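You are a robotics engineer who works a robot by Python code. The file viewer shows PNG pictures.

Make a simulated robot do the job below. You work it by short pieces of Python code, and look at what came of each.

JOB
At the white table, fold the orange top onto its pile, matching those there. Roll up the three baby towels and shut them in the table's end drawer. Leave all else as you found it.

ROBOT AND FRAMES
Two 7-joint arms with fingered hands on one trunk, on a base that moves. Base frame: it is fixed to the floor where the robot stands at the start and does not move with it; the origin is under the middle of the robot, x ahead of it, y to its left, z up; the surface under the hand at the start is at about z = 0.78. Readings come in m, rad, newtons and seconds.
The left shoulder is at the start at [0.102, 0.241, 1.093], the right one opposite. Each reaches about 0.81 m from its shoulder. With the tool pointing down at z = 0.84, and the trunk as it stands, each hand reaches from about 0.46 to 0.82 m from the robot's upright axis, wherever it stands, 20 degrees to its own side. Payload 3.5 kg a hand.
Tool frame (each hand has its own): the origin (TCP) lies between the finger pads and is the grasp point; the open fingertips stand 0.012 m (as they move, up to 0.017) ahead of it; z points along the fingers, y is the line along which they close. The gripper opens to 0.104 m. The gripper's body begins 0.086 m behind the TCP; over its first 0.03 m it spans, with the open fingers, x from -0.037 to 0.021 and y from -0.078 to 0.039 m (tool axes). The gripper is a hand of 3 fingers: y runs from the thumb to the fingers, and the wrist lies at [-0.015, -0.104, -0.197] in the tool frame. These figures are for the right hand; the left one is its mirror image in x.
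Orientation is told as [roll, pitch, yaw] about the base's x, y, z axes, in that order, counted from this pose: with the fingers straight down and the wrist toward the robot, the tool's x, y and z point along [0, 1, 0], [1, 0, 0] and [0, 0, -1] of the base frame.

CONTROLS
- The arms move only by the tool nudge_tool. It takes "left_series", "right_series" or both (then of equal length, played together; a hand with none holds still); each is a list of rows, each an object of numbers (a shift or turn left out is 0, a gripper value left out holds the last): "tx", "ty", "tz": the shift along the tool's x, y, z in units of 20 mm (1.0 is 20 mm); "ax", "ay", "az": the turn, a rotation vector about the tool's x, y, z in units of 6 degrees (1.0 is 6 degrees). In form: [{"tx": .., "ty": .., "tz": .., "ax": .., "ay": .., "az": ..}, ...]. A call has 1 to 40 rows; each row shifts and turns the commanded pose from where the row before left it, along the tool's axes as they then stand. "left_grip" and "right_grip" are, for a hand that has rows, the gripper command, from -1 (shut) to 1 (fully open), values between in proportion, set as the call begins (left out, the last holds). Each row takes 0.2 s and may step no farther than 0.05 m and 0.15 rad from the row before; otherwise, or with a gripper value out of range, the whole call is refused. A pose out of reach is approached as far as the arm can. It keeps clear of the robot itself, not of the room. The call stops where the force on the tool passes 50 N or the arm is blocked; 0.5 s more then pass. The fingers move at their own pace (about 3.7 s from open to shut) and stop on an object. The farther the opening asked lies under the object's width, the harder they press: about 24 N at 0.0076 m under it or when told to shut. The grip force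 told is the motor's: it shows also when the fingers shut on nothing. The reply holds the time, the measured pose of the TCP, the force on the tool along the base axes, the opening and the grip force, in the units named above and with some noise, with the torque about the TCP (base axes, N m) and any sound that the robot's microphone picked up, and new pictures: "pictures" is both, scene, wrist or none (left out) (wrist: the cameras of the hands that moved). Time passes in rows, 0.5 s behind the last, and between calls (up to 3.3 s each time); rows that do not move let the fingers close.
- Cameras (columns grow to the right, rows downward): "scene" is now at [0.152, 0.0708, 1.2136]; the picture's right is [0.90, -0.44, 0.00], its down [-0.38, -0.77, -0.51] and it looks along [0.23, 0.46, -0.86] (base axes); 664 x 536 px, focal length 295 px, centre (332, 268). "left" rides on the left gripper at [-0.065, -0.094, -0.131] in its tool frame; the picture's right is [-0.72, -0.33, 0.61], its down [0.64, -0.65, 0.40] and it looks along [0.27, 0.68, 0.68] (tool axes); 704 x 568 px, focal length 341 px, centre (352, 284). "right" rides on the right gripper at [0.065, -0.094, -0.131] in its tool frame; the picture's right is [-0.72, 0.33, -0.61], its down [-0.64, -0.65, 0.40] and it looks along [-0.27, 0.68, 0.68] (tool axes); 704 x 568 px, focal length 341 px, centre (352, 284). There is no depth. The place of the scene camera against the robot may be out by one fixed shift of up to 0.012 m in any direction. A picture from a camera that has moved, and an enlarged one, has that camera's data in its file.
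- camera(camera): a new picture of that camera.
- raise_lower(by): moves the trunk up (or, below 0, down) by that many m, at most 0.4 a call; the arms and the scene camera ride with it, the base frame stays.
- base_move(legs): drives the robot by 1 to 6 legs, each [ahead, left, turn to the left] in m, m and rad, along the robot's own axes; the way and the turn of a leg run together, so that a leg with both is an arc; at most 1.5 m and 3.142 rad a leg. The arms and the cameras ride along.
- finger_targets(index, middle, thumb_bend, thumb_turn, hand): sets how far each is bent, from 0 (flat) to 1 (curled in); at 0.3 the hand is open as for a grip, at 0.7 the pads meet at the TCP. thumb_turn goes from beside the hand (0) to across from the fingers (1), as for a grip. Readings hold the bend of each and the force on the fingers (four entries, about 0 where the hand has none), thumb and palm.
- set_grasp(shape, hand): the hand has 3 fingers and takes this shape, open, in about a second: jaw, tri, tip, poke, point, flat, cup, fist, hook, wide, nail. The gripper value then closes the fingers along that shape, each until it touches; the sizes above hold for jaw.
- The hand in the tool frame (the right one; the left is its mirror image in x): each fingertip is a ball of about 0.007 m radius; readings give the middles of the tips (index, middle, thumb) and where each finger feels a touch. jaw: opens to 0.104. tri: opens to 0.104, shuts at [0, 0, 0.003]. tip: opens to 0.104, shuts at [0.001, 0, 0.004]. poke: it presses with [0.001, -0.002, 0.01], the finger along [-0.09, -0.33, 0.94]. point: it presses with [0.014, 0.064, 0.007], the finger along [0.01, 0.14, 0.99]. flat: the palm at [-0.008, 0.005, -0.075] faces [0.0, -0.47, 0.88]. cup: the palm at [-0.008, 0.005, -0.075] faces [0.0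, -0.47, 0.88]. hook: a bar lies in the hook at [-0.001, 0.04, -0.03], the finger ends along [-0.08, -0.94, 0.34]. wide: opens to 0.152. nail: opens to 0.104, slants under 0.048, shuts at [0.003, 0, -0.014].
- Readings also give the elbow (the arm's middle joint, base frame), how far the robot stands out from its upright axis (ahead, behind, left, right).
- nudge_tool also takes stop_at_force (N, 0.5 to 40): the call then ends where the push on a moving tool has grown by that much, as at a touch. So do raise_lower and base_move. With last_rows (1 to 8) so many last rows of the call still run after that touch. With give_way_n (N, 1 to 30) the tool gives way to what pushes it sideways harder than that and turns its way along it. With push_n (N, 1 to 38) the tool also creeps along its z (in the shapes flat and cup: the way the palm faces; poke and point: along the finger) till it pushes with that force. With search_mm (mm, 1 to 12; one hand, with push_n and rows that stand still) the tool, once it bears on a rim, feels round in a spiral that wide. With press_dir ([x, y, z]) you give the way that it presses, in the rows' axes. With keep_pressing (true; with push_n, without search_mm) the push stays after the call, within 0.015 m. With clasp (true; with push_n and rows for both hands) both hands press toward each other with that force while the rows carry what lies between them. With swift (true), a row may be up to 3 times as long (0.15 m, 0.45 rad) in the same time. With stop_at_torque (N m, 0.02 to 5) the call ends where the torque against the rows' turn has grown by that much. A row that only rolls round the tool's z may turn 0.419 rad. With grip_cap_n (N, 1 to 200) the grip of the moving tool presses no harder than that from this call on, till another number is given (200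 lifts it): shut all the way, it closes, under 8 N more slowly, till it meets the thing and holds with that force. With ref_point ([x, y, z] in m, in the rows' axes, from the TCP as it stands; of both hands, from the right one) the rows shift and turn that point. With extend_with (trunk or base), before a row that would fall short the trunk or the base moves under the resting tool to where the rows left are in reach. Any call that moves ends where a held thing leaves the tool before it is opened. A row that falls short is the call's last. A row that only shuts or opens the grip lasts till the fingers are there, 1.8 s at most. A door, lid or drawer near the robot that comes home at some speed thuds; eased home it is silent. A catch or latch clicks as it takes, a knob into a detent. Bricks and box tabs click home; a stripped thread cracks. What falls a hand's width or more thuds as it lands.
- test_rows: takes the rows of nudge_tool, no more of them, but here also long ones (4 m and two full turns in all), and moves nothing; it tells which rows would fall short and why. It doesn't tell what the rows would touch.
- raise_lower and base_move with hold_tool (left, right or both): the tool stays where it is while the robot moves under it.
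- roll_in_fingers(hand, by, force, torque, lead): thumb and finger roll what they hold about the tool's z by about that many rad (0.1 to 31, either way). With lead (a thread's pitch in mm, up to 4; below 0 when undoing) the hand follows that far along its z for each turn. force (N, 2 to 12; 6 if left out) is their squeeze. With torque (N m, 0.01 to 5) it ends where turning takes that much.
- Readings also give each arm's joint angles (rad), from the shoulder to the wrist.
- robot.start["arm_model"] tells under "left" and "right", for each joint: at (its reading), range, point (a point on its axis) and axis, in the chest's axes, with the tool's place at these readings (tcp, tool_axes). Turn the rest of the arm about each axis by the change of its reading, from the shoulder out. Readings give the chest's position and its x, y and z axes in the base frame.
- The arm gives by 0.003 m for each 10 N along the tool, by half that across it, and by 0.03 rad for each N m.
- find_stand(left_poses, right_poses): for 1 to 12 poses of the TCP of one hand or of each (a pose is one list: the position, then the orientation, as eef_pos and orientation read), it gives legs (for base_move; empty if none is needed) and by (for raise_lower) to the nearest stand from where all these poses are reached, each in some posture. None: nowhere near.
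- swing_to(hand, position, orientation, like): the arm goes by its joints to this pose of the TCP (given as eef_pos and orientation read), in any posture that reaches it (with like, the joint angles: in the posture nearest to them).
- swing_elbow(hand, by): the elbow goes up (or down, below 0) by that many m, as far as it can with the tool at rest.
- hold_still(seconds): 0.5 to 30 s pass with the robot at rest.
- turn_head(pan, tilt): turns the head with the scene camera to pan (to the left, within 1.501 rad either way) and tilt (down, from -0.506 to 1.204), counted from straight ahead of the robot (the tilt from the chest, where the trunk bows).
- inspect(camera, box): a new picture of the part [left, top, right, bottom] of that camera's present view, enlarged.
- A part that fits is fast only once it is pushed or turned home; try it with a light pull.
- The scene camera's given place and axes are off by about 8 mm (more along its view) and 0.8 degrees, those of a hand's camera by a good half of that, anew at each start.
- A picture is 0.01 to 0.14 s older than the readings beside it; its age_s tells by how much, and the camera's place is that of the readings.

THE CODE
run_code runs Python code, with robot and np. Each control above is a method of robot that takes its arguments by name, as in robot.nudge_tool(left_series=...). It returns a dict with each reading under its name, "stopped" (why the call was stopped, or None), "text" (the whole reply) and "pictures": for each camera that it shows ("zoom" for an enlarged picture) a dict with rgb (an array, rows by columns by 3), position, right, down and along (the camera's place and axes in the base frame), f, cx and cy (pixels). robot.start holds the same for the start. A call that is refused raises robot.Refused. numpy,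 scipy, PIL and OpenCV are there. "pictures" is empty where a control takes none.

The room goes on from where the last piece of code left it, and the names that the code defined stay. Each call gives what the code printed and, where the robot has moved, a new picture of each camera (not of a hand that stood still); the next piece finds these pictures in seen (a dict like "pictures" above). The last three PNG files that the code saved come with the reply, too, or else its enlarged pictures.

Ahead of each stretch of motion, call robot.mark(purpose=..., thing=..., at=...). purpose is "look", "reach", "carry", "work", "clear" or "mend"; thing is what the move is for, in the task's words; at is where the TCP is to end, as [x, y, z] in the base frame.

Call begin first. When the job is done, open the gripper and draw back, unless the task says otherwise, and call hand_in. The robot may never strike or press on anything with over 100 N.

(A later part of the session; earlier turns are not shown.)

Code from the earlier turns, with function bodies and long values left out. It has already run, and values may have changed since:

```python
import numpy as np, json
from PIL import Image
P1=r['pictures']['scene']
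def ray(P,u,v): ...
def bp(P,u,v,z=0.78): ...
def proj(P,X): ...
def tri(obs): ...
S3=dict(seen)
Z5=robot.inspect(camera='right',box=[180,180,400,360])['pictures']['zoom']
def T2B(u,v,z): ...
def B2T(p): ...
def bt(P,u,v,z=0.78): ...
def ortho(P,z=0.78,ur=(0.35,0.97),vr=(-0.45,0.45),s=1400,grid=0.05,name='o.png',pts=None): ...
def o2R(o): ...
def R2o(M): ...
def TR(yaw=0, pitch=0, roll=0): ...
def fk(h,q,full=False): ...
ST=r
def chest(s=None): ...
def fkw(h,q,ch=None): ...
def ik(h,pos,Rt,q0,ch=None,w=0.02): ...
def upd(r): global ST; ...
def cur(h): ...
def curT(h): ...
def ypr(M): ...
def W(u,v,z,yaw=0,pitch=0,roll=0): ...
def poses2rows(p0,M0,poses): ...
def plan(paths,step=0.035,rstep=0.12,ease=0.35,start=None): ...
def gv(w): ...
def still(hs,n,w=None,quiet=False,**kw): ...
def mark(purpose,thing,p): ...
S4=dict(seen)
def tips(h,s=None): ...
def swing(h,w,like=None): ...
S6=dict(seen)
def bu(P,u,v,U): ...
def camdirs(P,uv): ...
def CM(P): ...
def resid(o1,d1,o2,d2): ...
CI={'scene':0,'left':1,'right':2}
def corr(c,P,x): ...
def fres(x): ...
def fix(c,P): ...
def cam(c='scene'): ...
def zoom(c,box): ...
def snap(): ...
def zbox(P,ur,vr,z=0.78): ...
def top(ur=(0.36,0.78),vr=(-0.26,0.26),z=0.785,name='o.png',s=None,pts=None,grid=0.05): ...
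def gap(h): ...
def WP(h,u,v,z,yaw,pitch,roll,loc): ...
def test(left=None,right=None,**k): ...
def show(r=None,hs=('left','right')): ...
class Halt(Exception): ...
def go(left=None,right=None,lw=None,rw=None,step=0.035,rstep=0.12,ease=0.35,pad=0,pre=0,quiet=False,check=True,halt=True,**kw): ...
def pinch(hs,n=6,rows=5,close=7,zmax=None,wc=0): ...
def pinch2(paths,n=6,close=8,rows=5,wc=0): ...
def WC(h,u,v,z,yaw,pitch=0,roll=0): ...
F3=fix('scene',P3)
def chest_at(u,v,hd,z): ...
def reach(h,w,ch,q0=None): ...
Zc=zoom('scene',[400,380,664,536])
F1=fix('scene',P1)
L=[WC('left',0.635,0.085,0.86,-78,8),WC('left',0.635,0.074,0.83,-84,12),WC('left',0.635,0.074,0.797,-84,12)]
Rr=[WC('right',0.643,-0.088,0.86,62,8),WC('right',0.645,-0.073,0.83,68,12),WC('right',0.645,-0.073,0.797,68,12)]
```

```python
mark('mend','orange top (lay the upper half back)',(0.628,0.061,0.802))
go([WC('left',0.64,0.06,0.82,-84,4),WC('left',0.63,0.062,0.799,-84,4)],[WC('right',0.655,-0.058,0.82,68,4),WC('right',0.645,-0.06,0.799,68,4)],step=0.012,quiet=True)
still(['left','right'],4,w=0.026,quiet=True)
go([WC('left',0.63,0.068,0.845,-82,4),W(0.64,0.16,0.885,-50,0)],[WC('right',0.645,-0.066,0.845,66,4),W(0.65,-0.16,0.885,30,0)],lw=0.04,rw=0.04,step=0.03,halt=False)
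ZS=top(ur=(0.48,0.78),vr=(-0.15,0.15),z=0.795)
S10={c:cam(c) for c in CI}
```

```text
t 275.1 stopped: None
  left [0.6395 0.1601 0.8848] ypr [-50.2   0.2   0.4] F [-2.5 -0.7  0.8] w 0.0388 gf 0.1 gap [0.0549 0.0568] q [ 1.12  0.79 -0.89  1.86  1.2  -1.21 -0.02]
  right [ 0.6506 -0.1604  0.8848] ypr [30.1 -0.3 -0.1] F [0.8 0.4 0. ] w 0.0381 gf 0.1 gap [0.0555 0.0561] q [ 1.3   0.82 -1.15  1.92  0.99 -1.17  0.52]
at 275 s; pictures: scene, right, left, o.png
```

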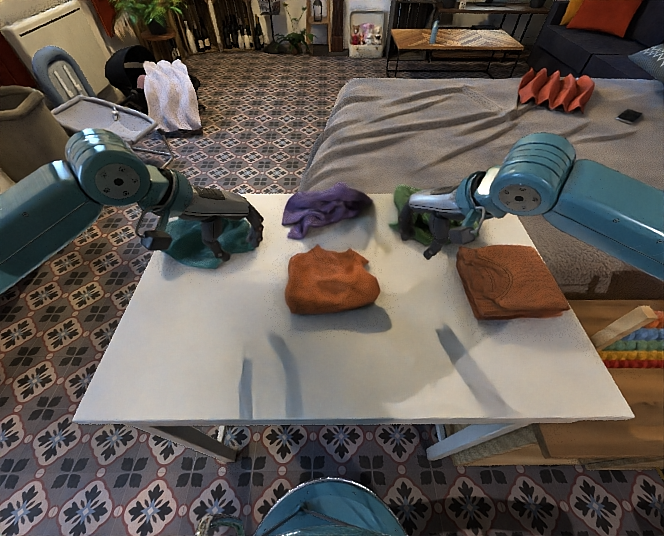

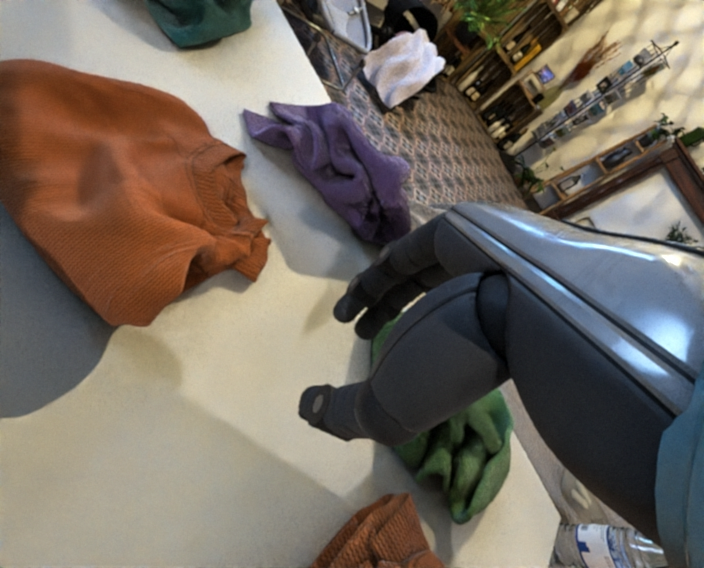

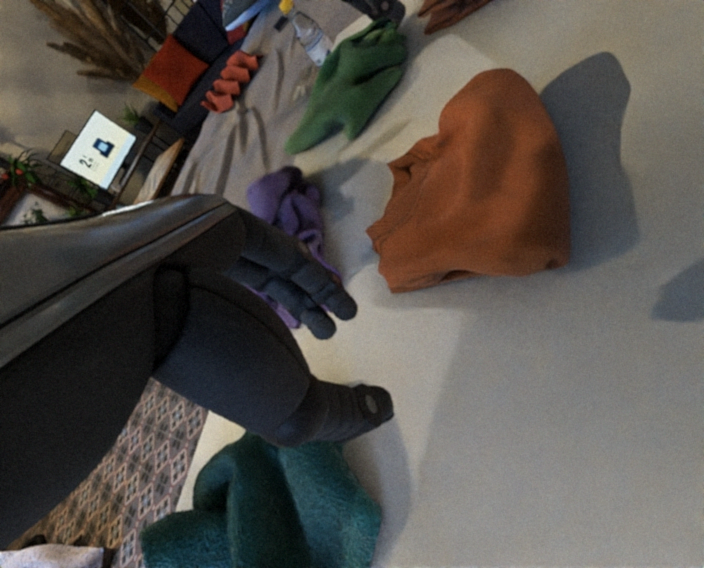

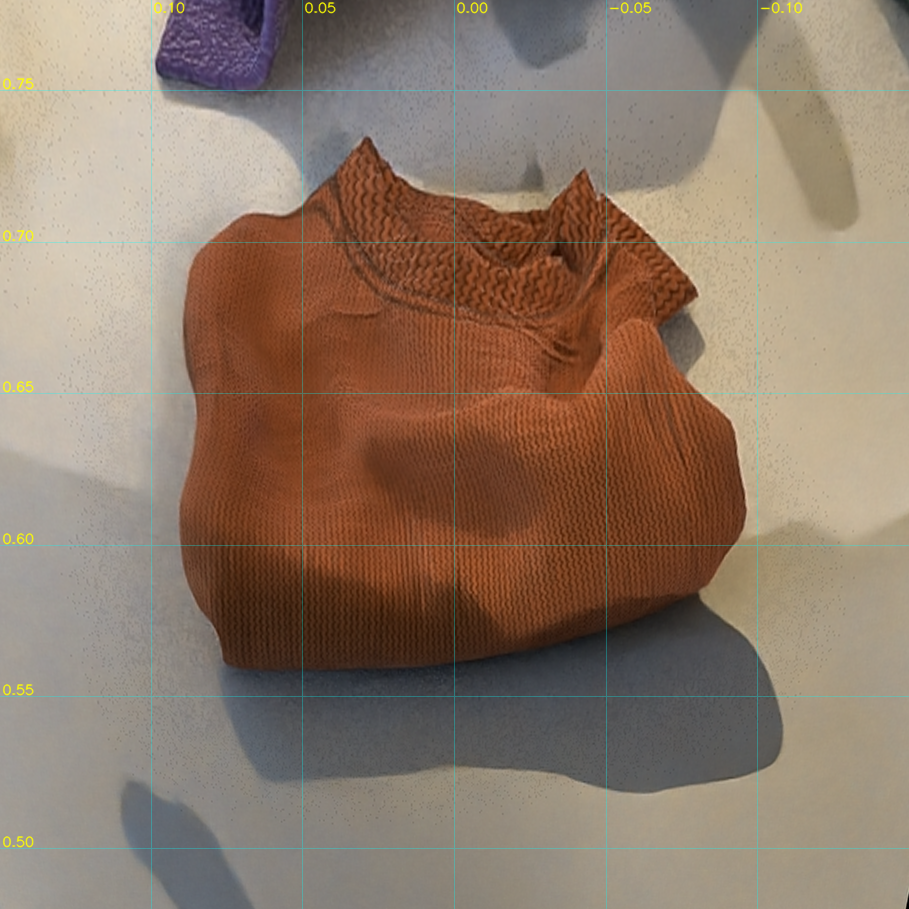

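```python
Ra=[W(0.60,-0.06,0.88,14,4),WC('right',0.581,-0.004,0.85,7,8),WC('right',0.581,-0.004,0.797,7,8)]
path=[(0.597,-0.003,0.80,7,8),(0.59,-0.008,0.84,10,4),(0.565,-0.05,0.86,38,0),(0.568,-0.12,0.865,70,0),(0.60,-0.20,0.875,92,0),(0.626,-0.29,0.885,97,0),(0.631,-0.36,0.875,92,0),(0.631,-0.398,0.84,90,0)]
Rb=[W(*p) for p in path]
test(None,Ra+Rb)
out=plan({'right':Rb},step=0.005,start={'right':Rb[0]})['right'][1]
tr=np.array([0.70,0.01])
for k,(p,M) in enumerate(out):
    q=B2T(p)[:2];d=tr-q
    if np.linalg.norm(d)>0.09: tr=q+d/np.linalg.norm(d)*0.09
    if k%12==0 or k==len(out)-1: print(q.round(3),tr.round(3),round(np.degrees(np.arctan2(d[1],d[0]))),ypr(M).round(0))
```

```text
30 rows: every row is in reach
[ 0.597 -0.003] [0.686 0.008] 7 [ 7.  8. -0.]
[ 0.589 -0.009] [0.677 0.007] 10 [12.  4. -0.]
[ 0.564 -0.053] [ 0.642 -0.007] 30 [39. -0.  0.]
[ 0.566 -0.112] [ 0.614 -0.035] 58 [66. -0.  0.]
[ 0.587 -0.17 ] [ 0.599 -0.08 ] 82 [84. -0.  0.]
[ 0.61  -0.229] [ 0.6   -0.139] 96 [94. -0.  0.]
[ 0.626 -0.287] [ 0.61  -0.199] 100 [97. -0.  0.]
[ 0.631 -0.343] [ 0.618 -0.254] 98 [93. -0.  0.]
[ 0.631 -0.383] [ 0.623 -0.293] 95 [91. -0.  0.]
[ 0.631 -0.398] [ 0.624 -0.308] 94 [90. -0.  0.]
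at 275 s; pictures: scene
```

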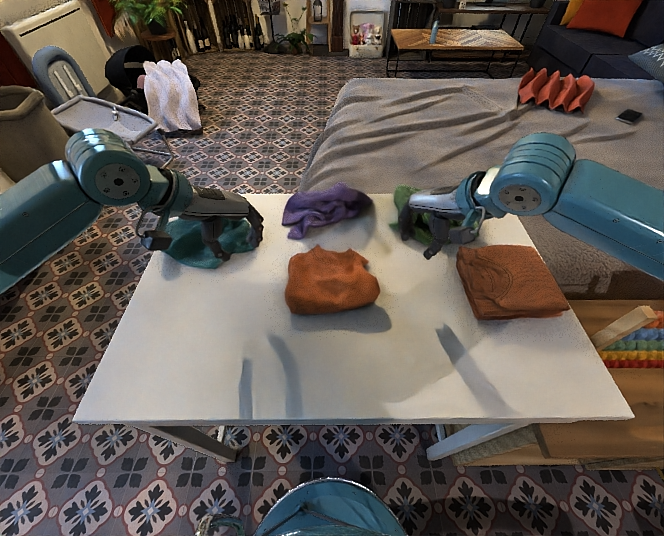

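```python
mark('reach','orange top (middle of the fold)',(0.581,-0.004,0.80))
go(None,Ra,rw=0.042,step=0.025)
pinch2({'right':(0.016,0.002)},5,close=7)
mark('carry','orange top (to its pile)',(0.631,-0.398,0.84))
go(None,[W(0.594,-0.004,0.82,8,6),W(0.588,-0.01,0.845,12,4)],step=0.013,pad=1)
PL=zoom('left',[330,40,680,322])
```

```text
t 277.7 stopped: None
  right [ 0.5804 -0.004   0.8015] ypr [6.8 7.9 0.1] F [ 0.3 -0.   1.2] w 0.0405 gf 0.1 gap [0.0572 0.0575] q [ 1.11  0.33 -1.45  1.99  0.19 -1.59  1.39]
t 282.6 stopped: None
  right [ 0.5974 -0.0018  0.7977] ypr [6.8 8.1 0.2] F [ 0.8 -0.6  6.9] w 0.0003 gf 24.1 gap [0.0186 0.0221] q [ 1.12  0.32 -1.44  1.92  0.2  -1.54  1.37]
  z pressed [0.7967] f [6.4]
t 284.0 stopped: None
  right [ 0.5877 -0.0092  0.8422] ypr [12.   3.9 -0.1] F [ 0.9 -0.1 -0.4] w 0.0 gf 23.8 gap [0.0188 0.0222] q [ 1.19  0.36 -1.34  2.02  0.4  -1.59  1.24]
at 285 s; pictures: scene, right, 364_zoom.png
```

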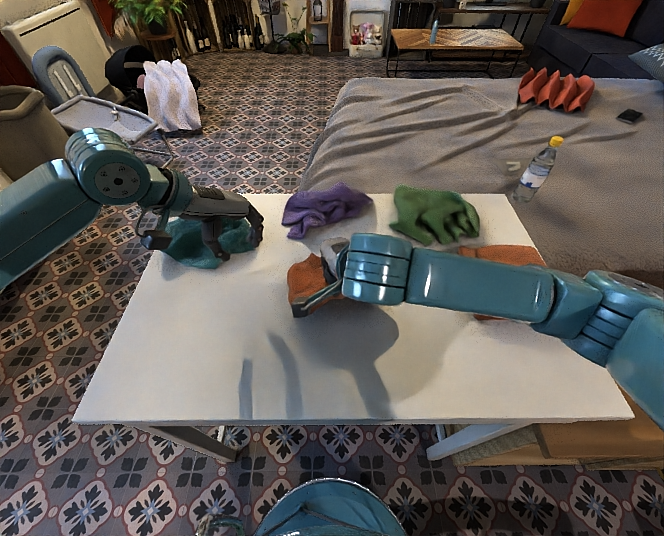

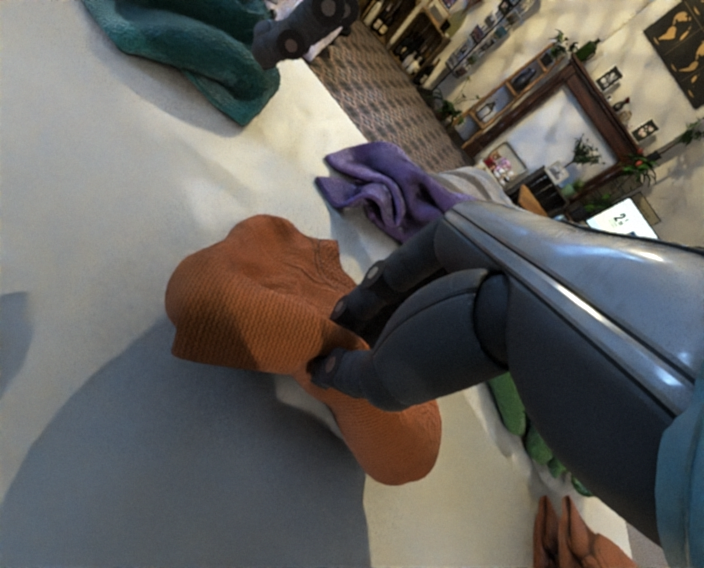

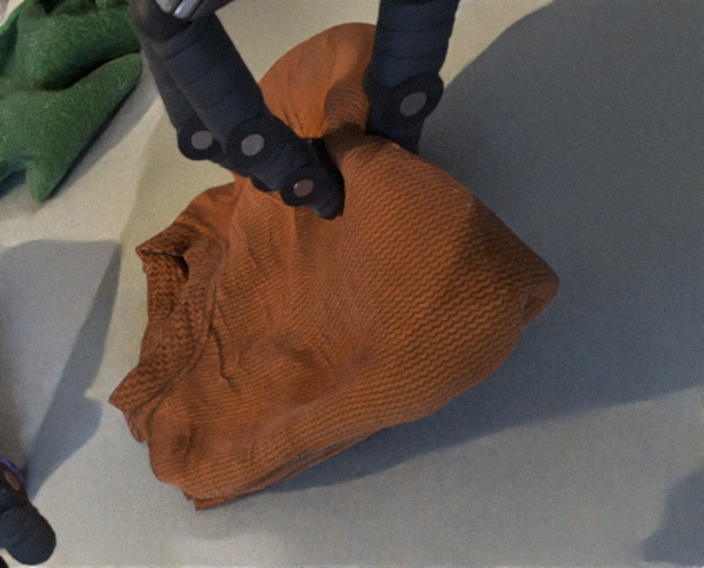

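```python
path=[(0.575,-0.05,0.86,38,0),(0.585,-0.12,0.868,68,0),(0.612,-0.19,0.88,88,0),(0.625,-0.235,0.89,92,0)]
go(None,[W(*p) for p in path],step=0.018,rstep=0.09)
ZS=top(ur=(0.45,0.80),vr=(-0.47,-0.03),z=0.80);PL=zoom('left',[330,0,680,282]);Image.fromarray(PL['rgb']).save('zl.png')
```

```text
t 289.0 stopped: None
  right [ 0.6256 -0.2347  0.8906] ypr [92.   0.1  0. ] F [ 2.7 -0.4 -1.3] w 0.0 gf 24.1 gap [0.0182 0.0223] q [ 1.38  0.88 -1.14  1.5   1.89 -1.36 -1.09]
at 289 s; pictures: scene, right, o.png, zl.png
```

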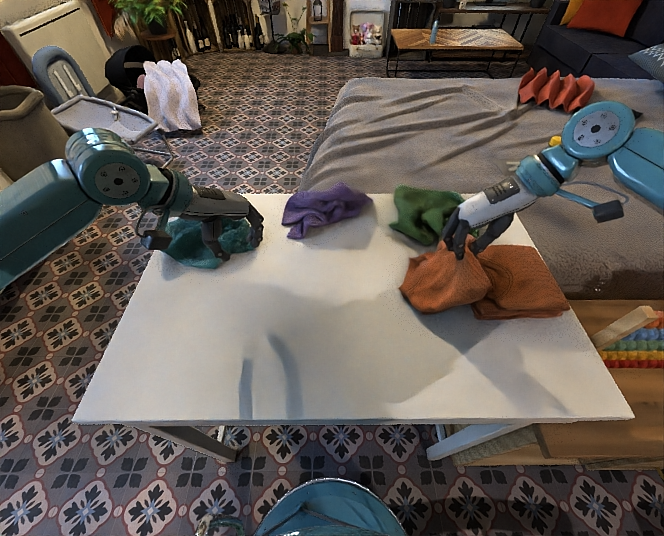

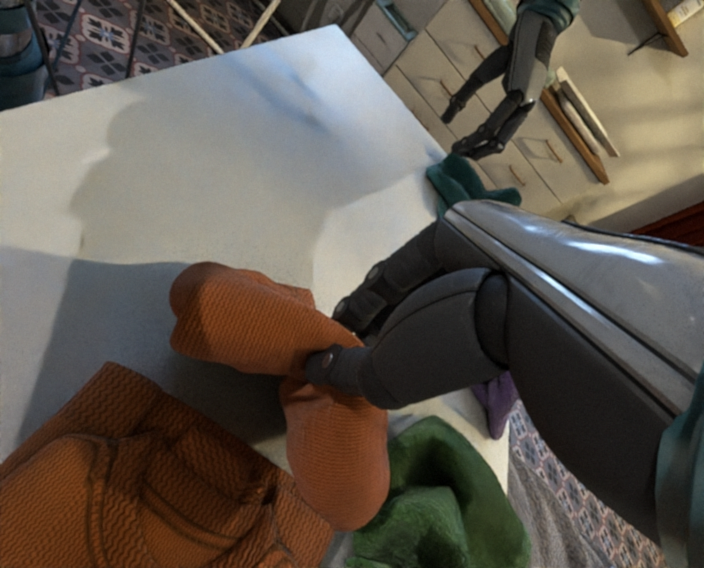

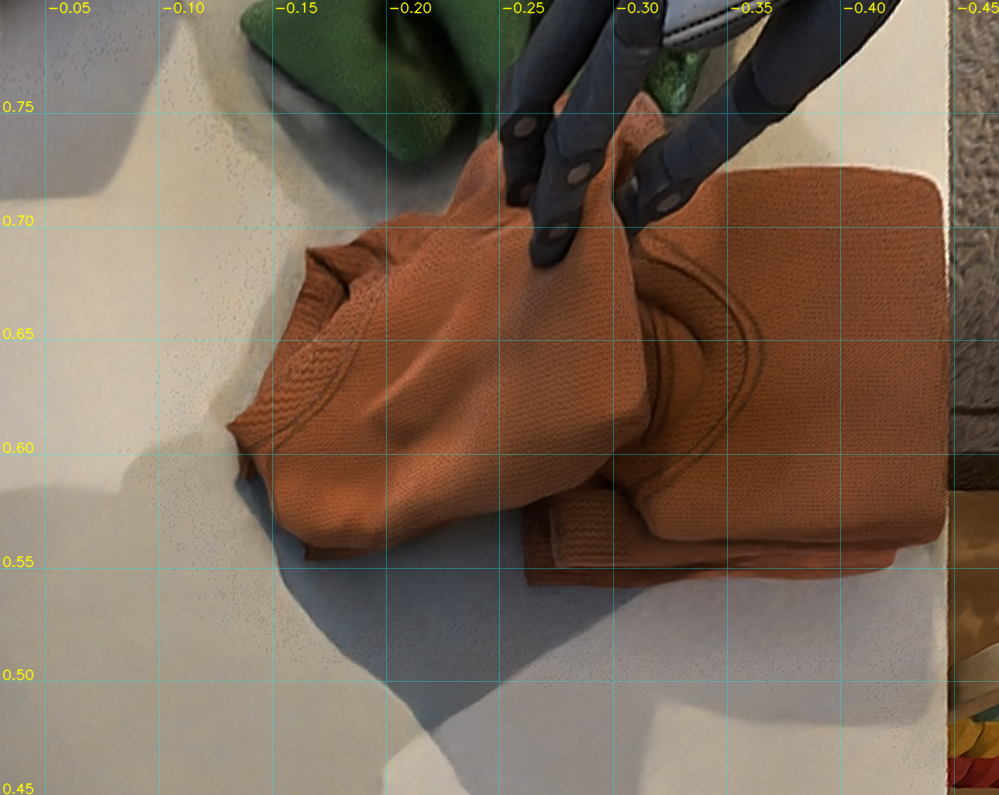

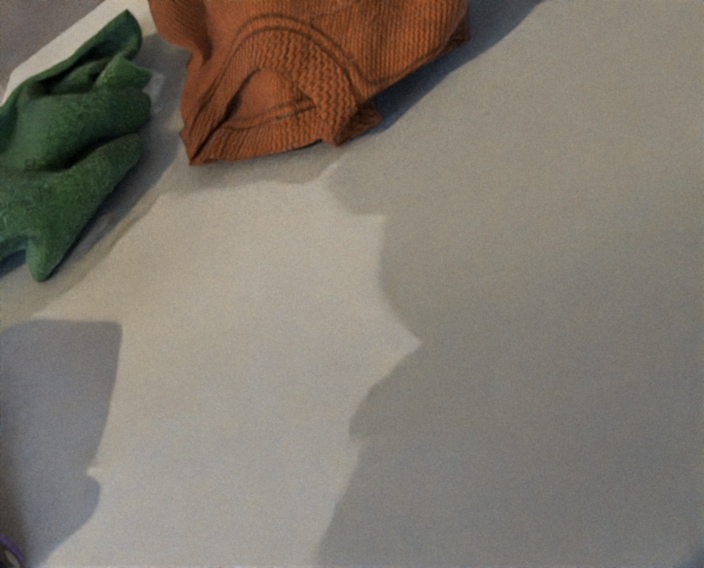

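```python
path=[(0.63,-0.29,0.91,92,0),(0.631,-0.34,0.925,91,0),(0.631,-0.375,0.917,90,0),(0.631,-0.394,0.888,90,2),(0.631,-0.402,0.855,90,5)]
go(None,[W(*p) for p in path],step=0.016,pad=1)
ZS=top(ur=(0.48,0.78),vr=(-0.50,-0.18),z=0.825)
```

```text
t 292.7 stopped: None
  right [ 0.6328 -0.4027  0.8549] ypr [90.1  4.9  0. ] F [ 2.7 -0.6  0.6] w 0.0 gf 24.3 gap [0.0181 0.0223] q [ 1.33  0.96 -1.1   0.94  2.04 -1.58 -1.66]
at 294 s; pictures: scene, right, o.png
```

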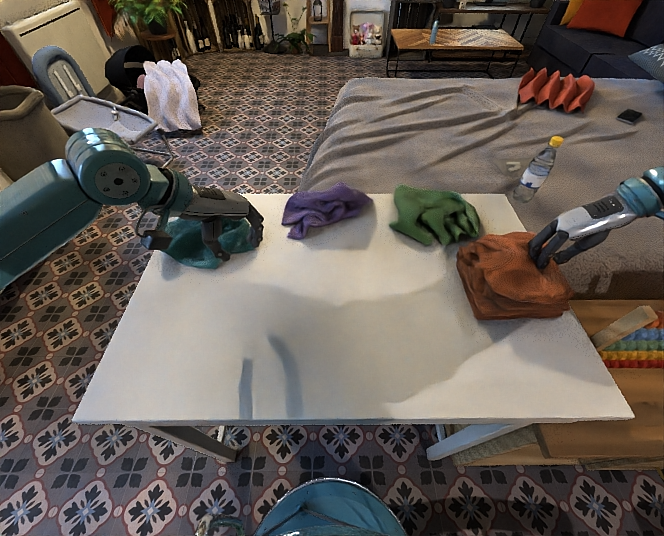

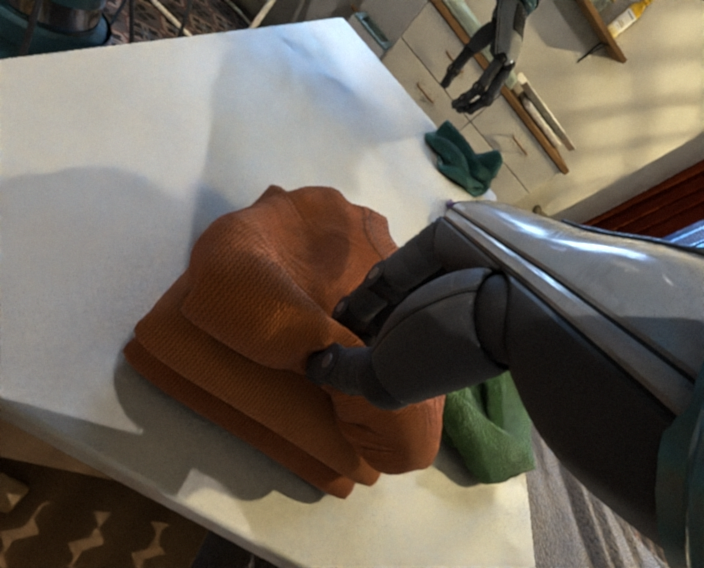

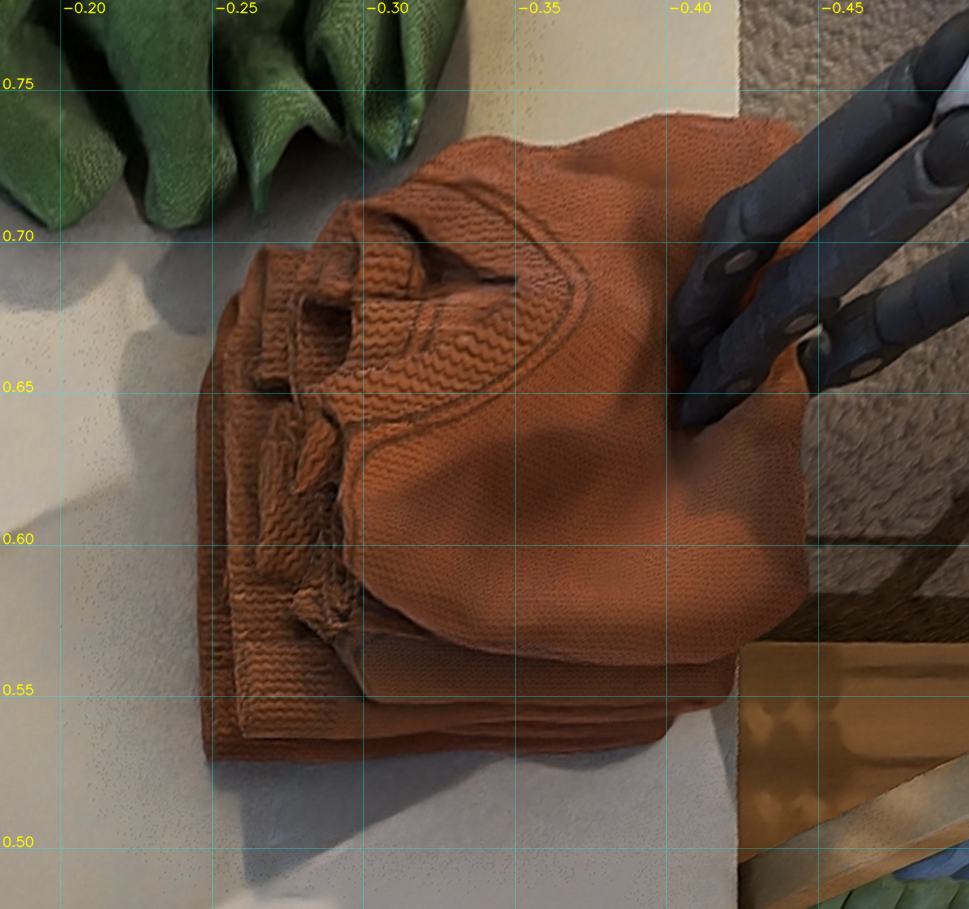

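```python
go(None,[W(0.630,-0.401,0.834,90,6)],step=0.008)
mark('clear','orange top (on the pile)',(0.60,-0.42,0.93))
still(['right'],5,w=0.036,quiet=True)
go(None,[W(0.63,-0.405,0.885,88,6),W(0.58,-0.43,0.935,70,0)],step=0.025,halt=False)
ZS=top(ur=(0.48,0.78),vr=(-0.50,-0.18),z=0.835)
Zs=zoom('scene',[440,215,590,336]);Image.fromarray(Zs['rgb']).save('zs.png')
S11={c:cam(c) for c in CI}
```

```text
t 295.0 stopped: None
  right [ 0.6312 -0.4012  0.8442] ypr [90.3  6.3 -0.5] F [ 4.7 -4.  19.9] w 0.0 gf 24.4 gap [0.0174 0.0221] q [ 1.3   0.95 -1.09  0.91  2.06 -1.57 -1.71]
t 300.2 stopped: None
  right [ 0.5789 -0.4291  0.9221] ypr [69.8 -0.6  0.2] F [ 3.  -0.3 -0.6] w 0.0354 gf 0.1 gap [0.0513 0.0513] q [ 1.27  1.35 -1.02  1.49  2.04 -1.36 -1.16]
at 300 s; pictures: scene, right, o.png, zs.png
```

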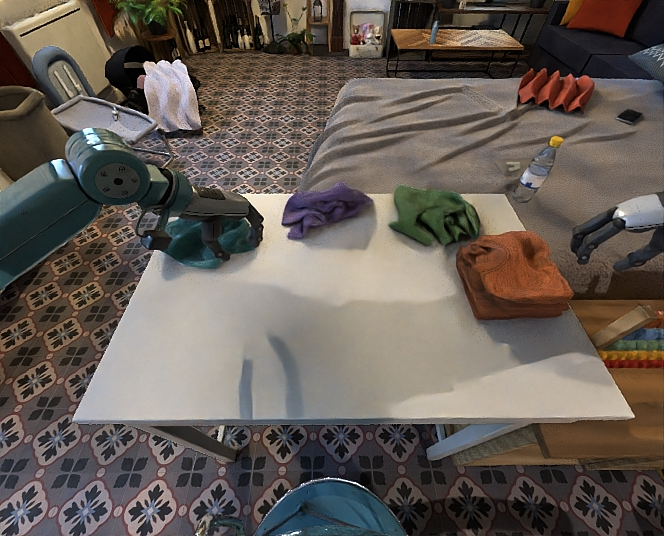

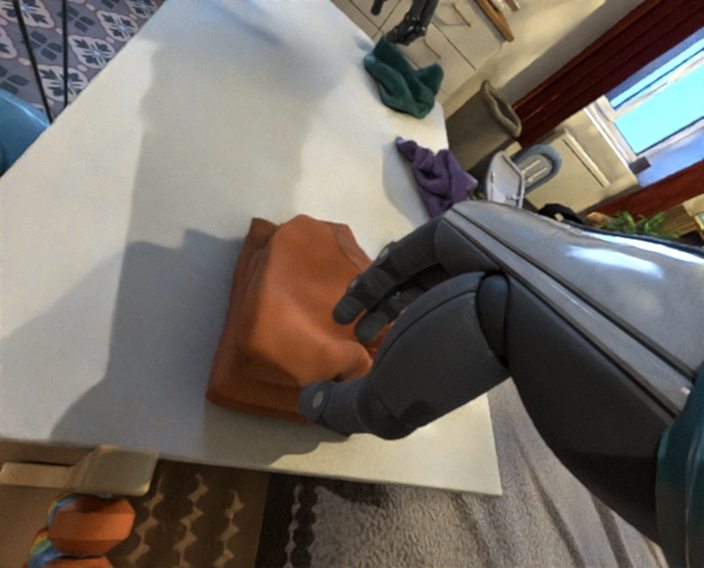

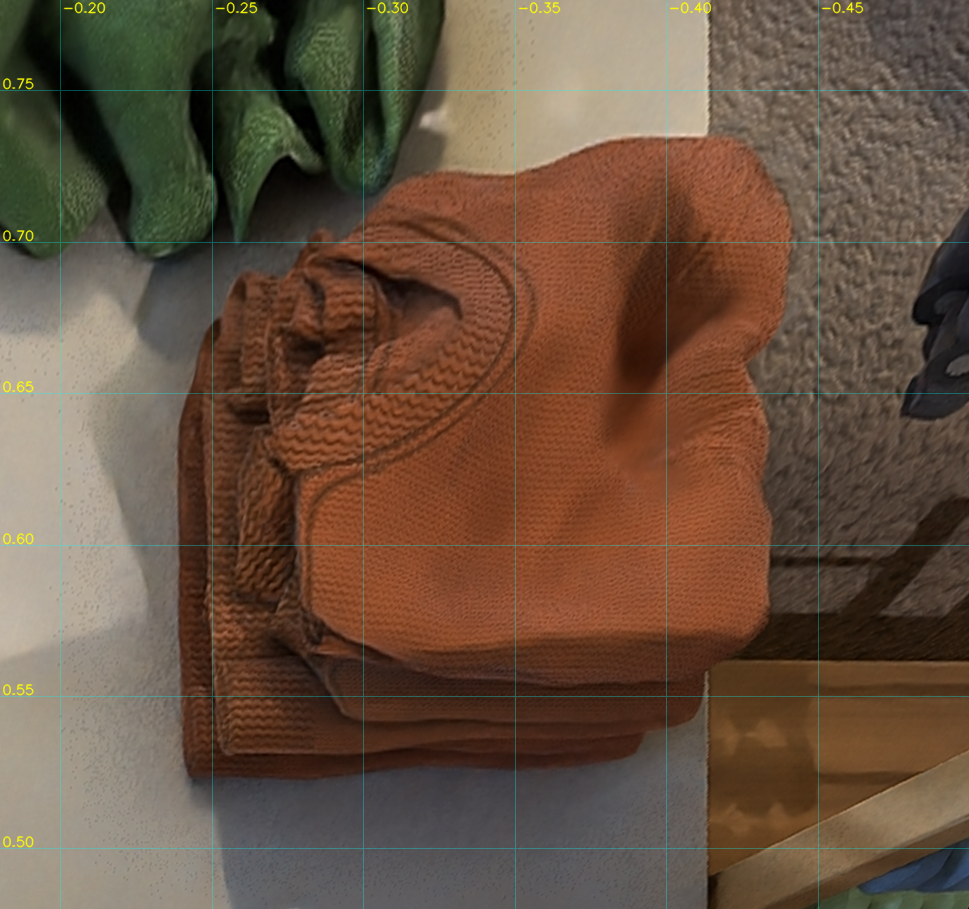

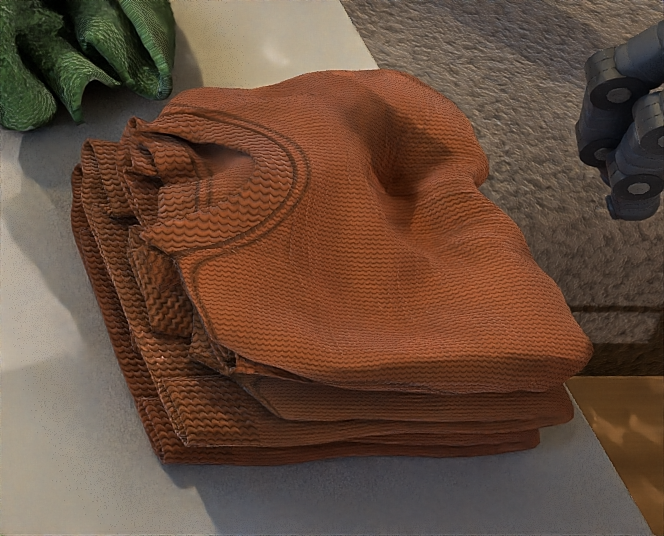

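```python
PALM=[-0.004,0.045,-0.052]
mark('work','orange top (pat the fold flat)',(0.62,-0.40,0.80))
r=upd(robot.set_grasp(shape='flat',hand='right'));print(ST['right_fingertips'],ST['right_bend'])
n=np.array([0,-0.47,0.88]);print(np.array(ST['right_fingertips'])@n)
w1=WP('right',0.655,-0.40,0.95,20,22,0,PALM);w2=WP('right',0.655,-0.395,0.885,4,26,0,PALM)
print(B2T(w1[0]),B2T(w2[0]))
go(None,[w1,w2],step=0.025)
print([B2T(t).round(3) for t in tips('right')])
zoom('scene',[430,190,664,379])
```

```text
[[0.011, 0.0917, -0.0194], [-0.0106, 0.0988, -0.0128], [0.0448, 0.0521, -0.0445]] [0.04, 0.05, 0.72, 0.21]
[-0.060171 -0.0577   -0.063647]
[ 0.63272965 -0.40384903  0.88492914] [ 0.63711354 -0.39224098  0.81853601]
t 304.3 stopped: None
  right [ 0.6374 -0.3919  0.818 ] ypr [ 4.1 25.7  0.1] F [ 0.1 -0.2  0.8] w 0.0 gf 0.0 gap [0.054  0.0768] q [ 0.67  1.41 -1.04  1.97 -0.17 -0.47  1.61]
[array([ 0.713, -0.375,  0.882]), array([ 0.726, -0.397,  0.881]), array([ 0.665, -0.35 ,  0.885])]
at 304 s; pictures: scene, right, 392_zoom.png
```

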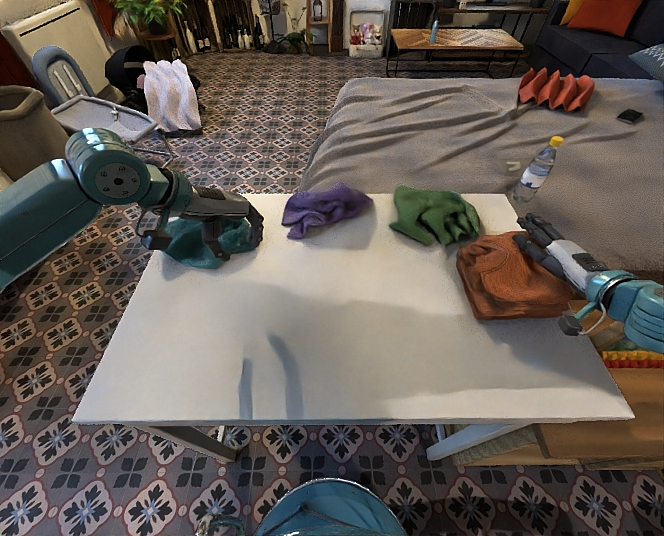

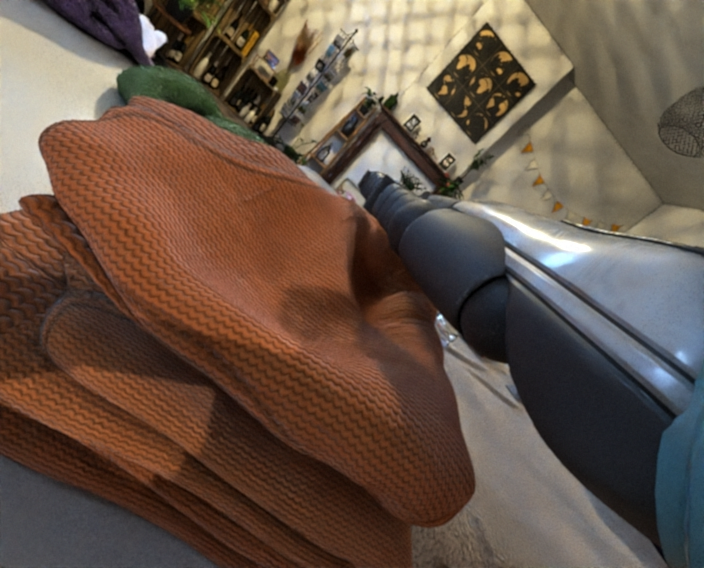

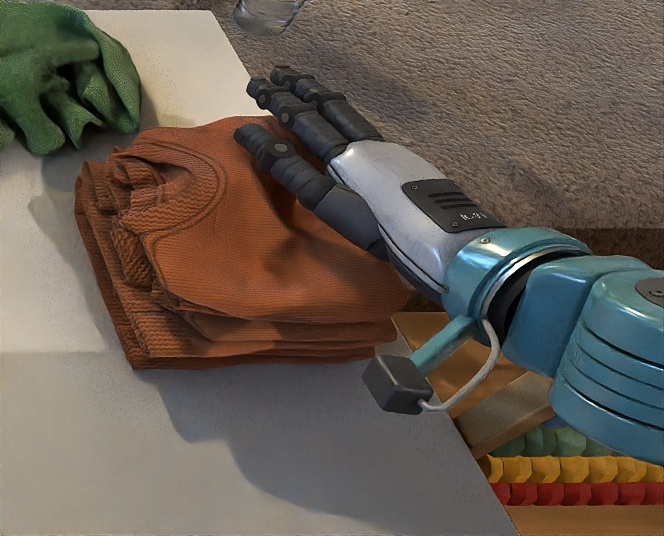

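```python
go(None,[WP('right',0.65,-0.395,0.835,4,26,0,PALM)],step=0.006,ease=0,stop_at_force=7)
print([B2T(t).round(3) for t in tips('right')])
mark('clear','orange top (on the pile)',(0.56,-0.33,0.88))
go(None,[WP('right',0.648,-0.395,0.90,4,24,0,PALM),WP('right',0.56,-0.33,0.95,12,15,0,PALM)],step=0.025,halt=False)
Zs=zoom('scene',[440,215,590,336])
```

```text
t 306.9 stopped: stopped in row 9 (right hand): the force on the tool changed by as much as was asked; the commanded pose now lies on the row's line, as far along as the tool got
  right [ 0.6335 -0.3919  0.7801] ypr [ 4.1 26.3  0.1] F [ 0.6 -0.2  3.5] w 0.0 gf 0.0 gap [0.055  0.0764] q [ 0.55  1.34 -0.99  1.88 -0.39 -0.45  1.75]
  | stopped in row 9 (right hand): the force on the tool changed by as much as was asked; the commanded pose now lies on the row's line, as far along as the tool got
[array([ 0.708, -0.375,  0.845]), array([ 0.72 , -0.395,  0.844]), array([ 0.66 , -0.348,  0.848])]
t 309.2 stopped: None
  right [ 0.53   -0.3318  0.8865] ypr [11.8 14.8 -0.3] F [-0.   0.2 -0.4] w 0.0959 gf 0.0 gap [0.0541 0.0767] q [ 0.75  1.74 -1.02  2.46  0.35 -0.59  1.27]
at 309 s; pictures: scene, right, 398_zoom.png
```

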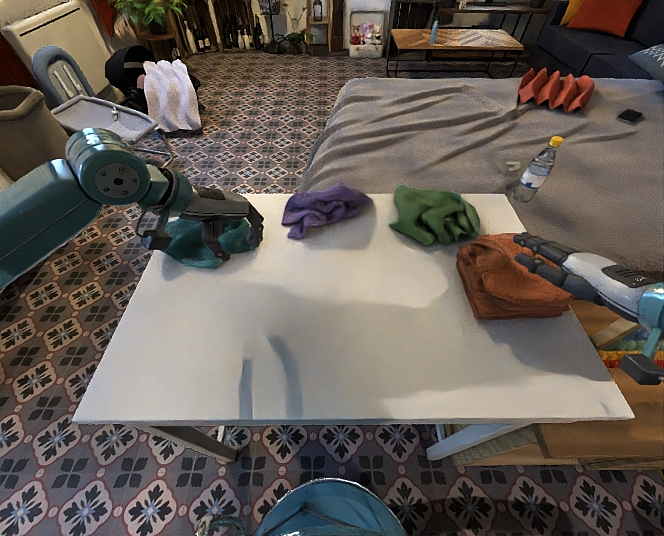

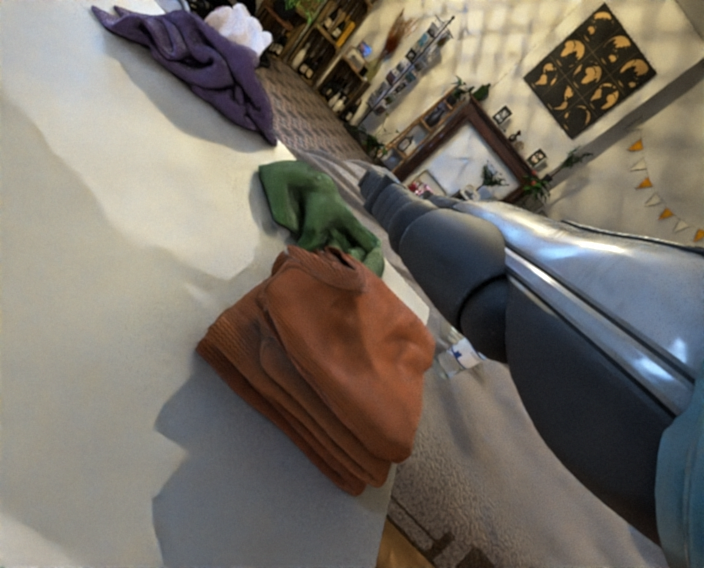

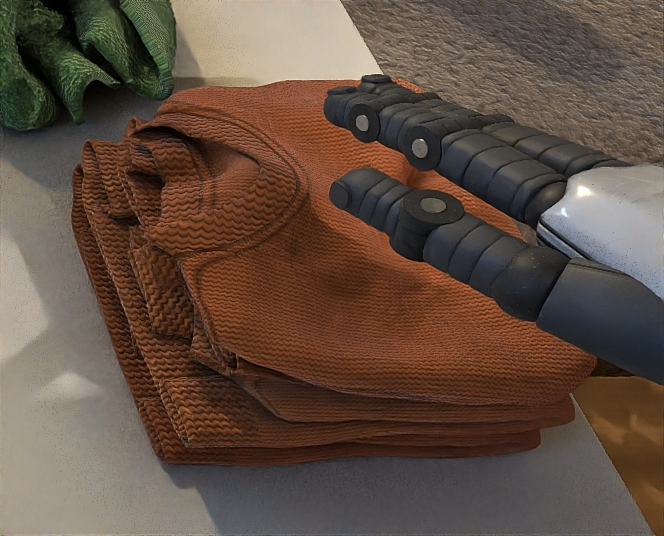

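```python
Zp=zoom('scene',[272,165,384,255]);Zg=zoom('scene',[380,168,492,258]);Zl=zoom('left',[220,130,380,259])
print(ST['left_eef_pos'],curT('left'))
```

```text
[0.5157, 0.411, 0.8849] [0.63976905 0.15988451 0.8849    ]
at 309 s; pictures: 400_zoom.png, 401_zoom.png, 402_zoom.png
```

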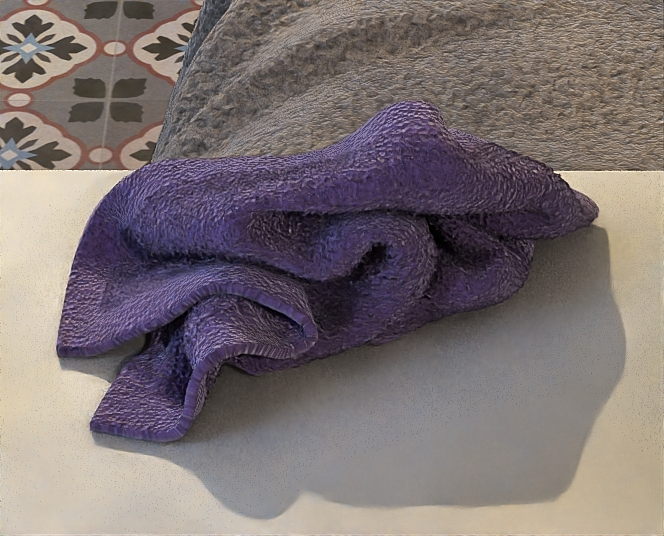

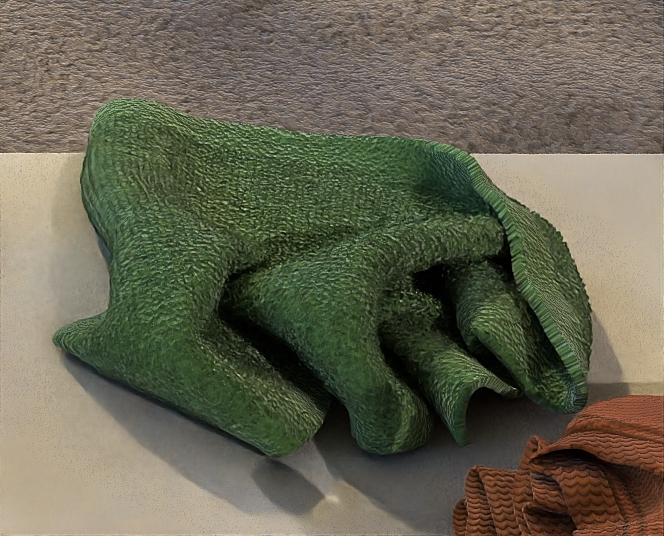

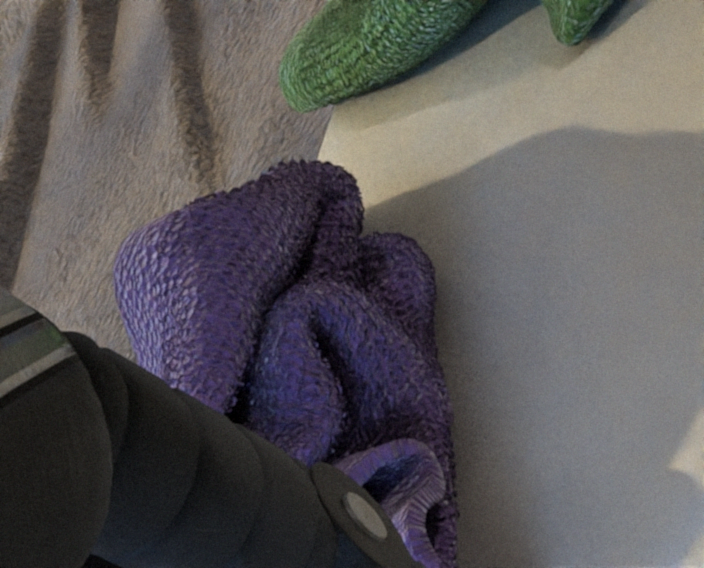

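```python
f6l,f6r=fix('left',S6['left']),fix('right',S6['right']);fZ5=fix('right',Z5)
def crop(P,box,k=4,name='a.png'):
    im=Image.fromarray(P['rgb'][box[1]:box[3],box[0]:box[2]]).resize(((box[2]-box[0])*k,(box[3]-box[1])*k),Image.LANCZOS)
    if name: im.save(name)
    return im
for n,obs in dict(A=[(Zp,91,428),(f6r,191,93),(fZ5,298,132)],B=[(Zp,58,354),(f6r,210,58),(fZ5,314,50)],A2=[(Zp,180,436),(fZ5,365,196)],loop=[(Zp,312,340),(fZ5,520,208)]).items():
    X,e=tri(obs);print(n,B2T(X).round(4),e)
crop(S3['right'],(0,0,250,210),4,'a.png');crop(S4['left'],(350,45,540,205),5,'b.png');crop(P1,(105,165,235,260),8,'c.png')
```

```text
A [0.7662 0.1001 0.7861] [array([-0.3, -0.9]), array([-1.4,  0.9]), array([ 1.7, -0.6])]
B [0.8074 0.1166 0.7863] [array([ 0.2, -0.8]), array([-1.2,  0.5]), array([ 1.3, -0.4])]
A2 [0.7633 0.0654 0.7848] [array([-0.2, -1.5]), array([-0.9,  1.1])]
loop [0.7937 0.0143 0.8074] [array([-0.6, -2.8]), array([-1.4,  2.3])]
at 309 s; pictures: a.png, b.png, c.png
```

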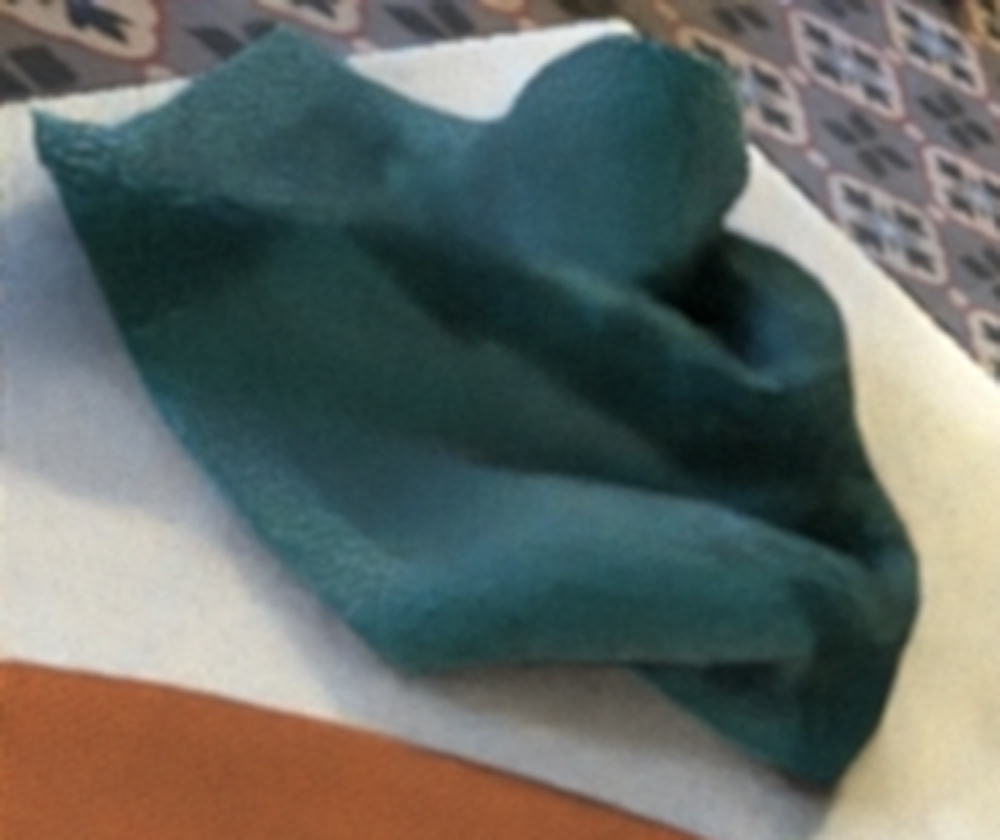

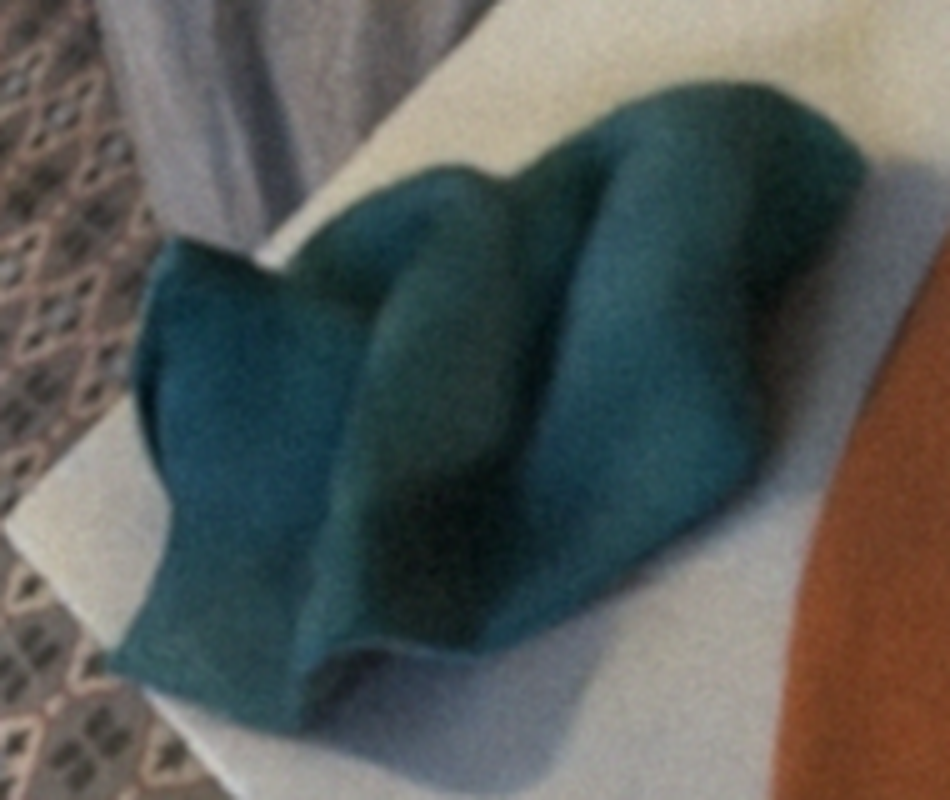

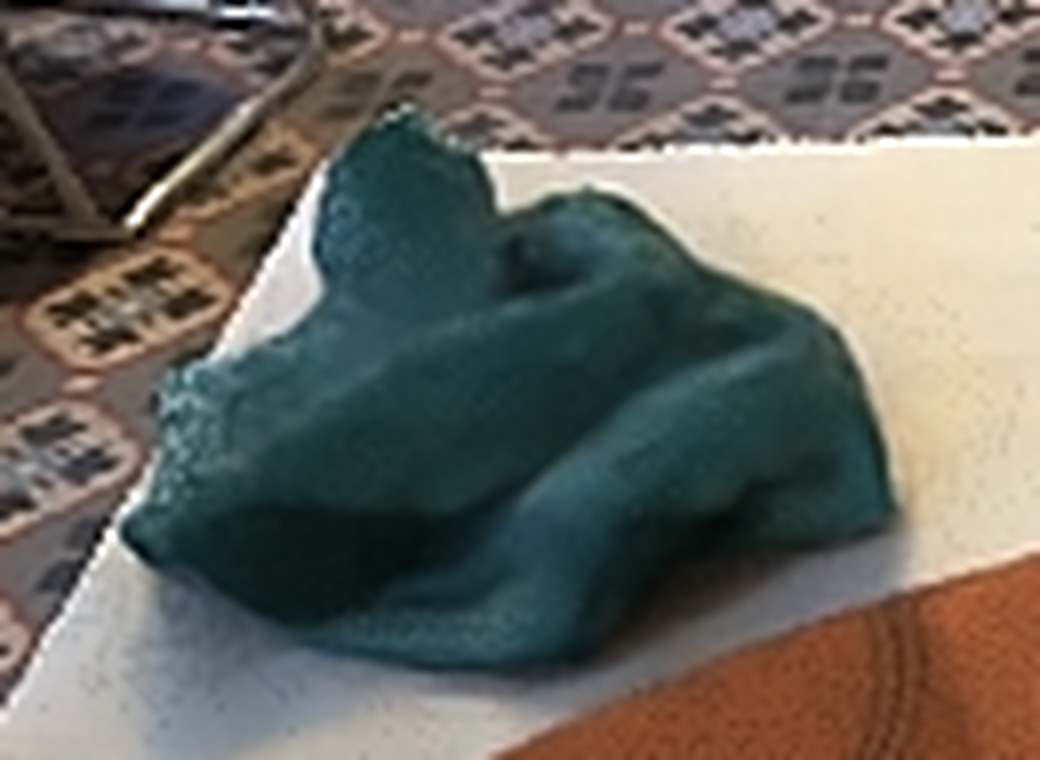

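```python
mark('reach','purple towel (near corner)',(0.776,0.086,0.797))
r=upd(robot.set_grasp(shape='jaw',hand='right'))
go([W(0.74,0.105,0.875,-35,0),W(0.776,0.086,0.84,-28,0),W(0.776,0.086,0.798,-28,0)],[W(0.53,-0.27,0.905,25,5),W(0.54,-0.22,0.905,30,0),W(0.55,-0.19,0.90,30,0)],lw=0.036,rw=0.04,step=0.025)
pinch2({'left':(0.004,-0.002)},6,close=7)
```

```text
t 313.4 stopped: None
  left [0.776  0.0863 0.7977] ypr [-28.   -0.    0.1] F [-1.2 -0.7  0.7] w 0.0357 gf 0.1 gap [0.0511 0.0519] q [ 1.22  0.28 -1.02  1.1   0.82 -1.    0.2 ]
  right [ 0.5498 -0.1898  0.9002] ypr [29.8  0.1 -0.1] F [ 0.2 -0.6 -0.3] w 0.0401 gf 0.0 gap [0.0555 0.0578] q [ 0.98  1.02 -0.83  2.35  0.95 -1.33  0.62]
t 318.4 stopped: None
  left [0.7797 0.0838 0.7948] ypr [-28.    0.2   0.1] F [-2.9  0.9  6. ] w 0.0 gf 23.8 gap [0.0164 0.0172] q [ 1.22  0.26 -1.02  1.06  0.82 -0.98  0.18]
  z pressed [0.7939] f [4.7]
at 318 s; pictures: scene, right, left
```

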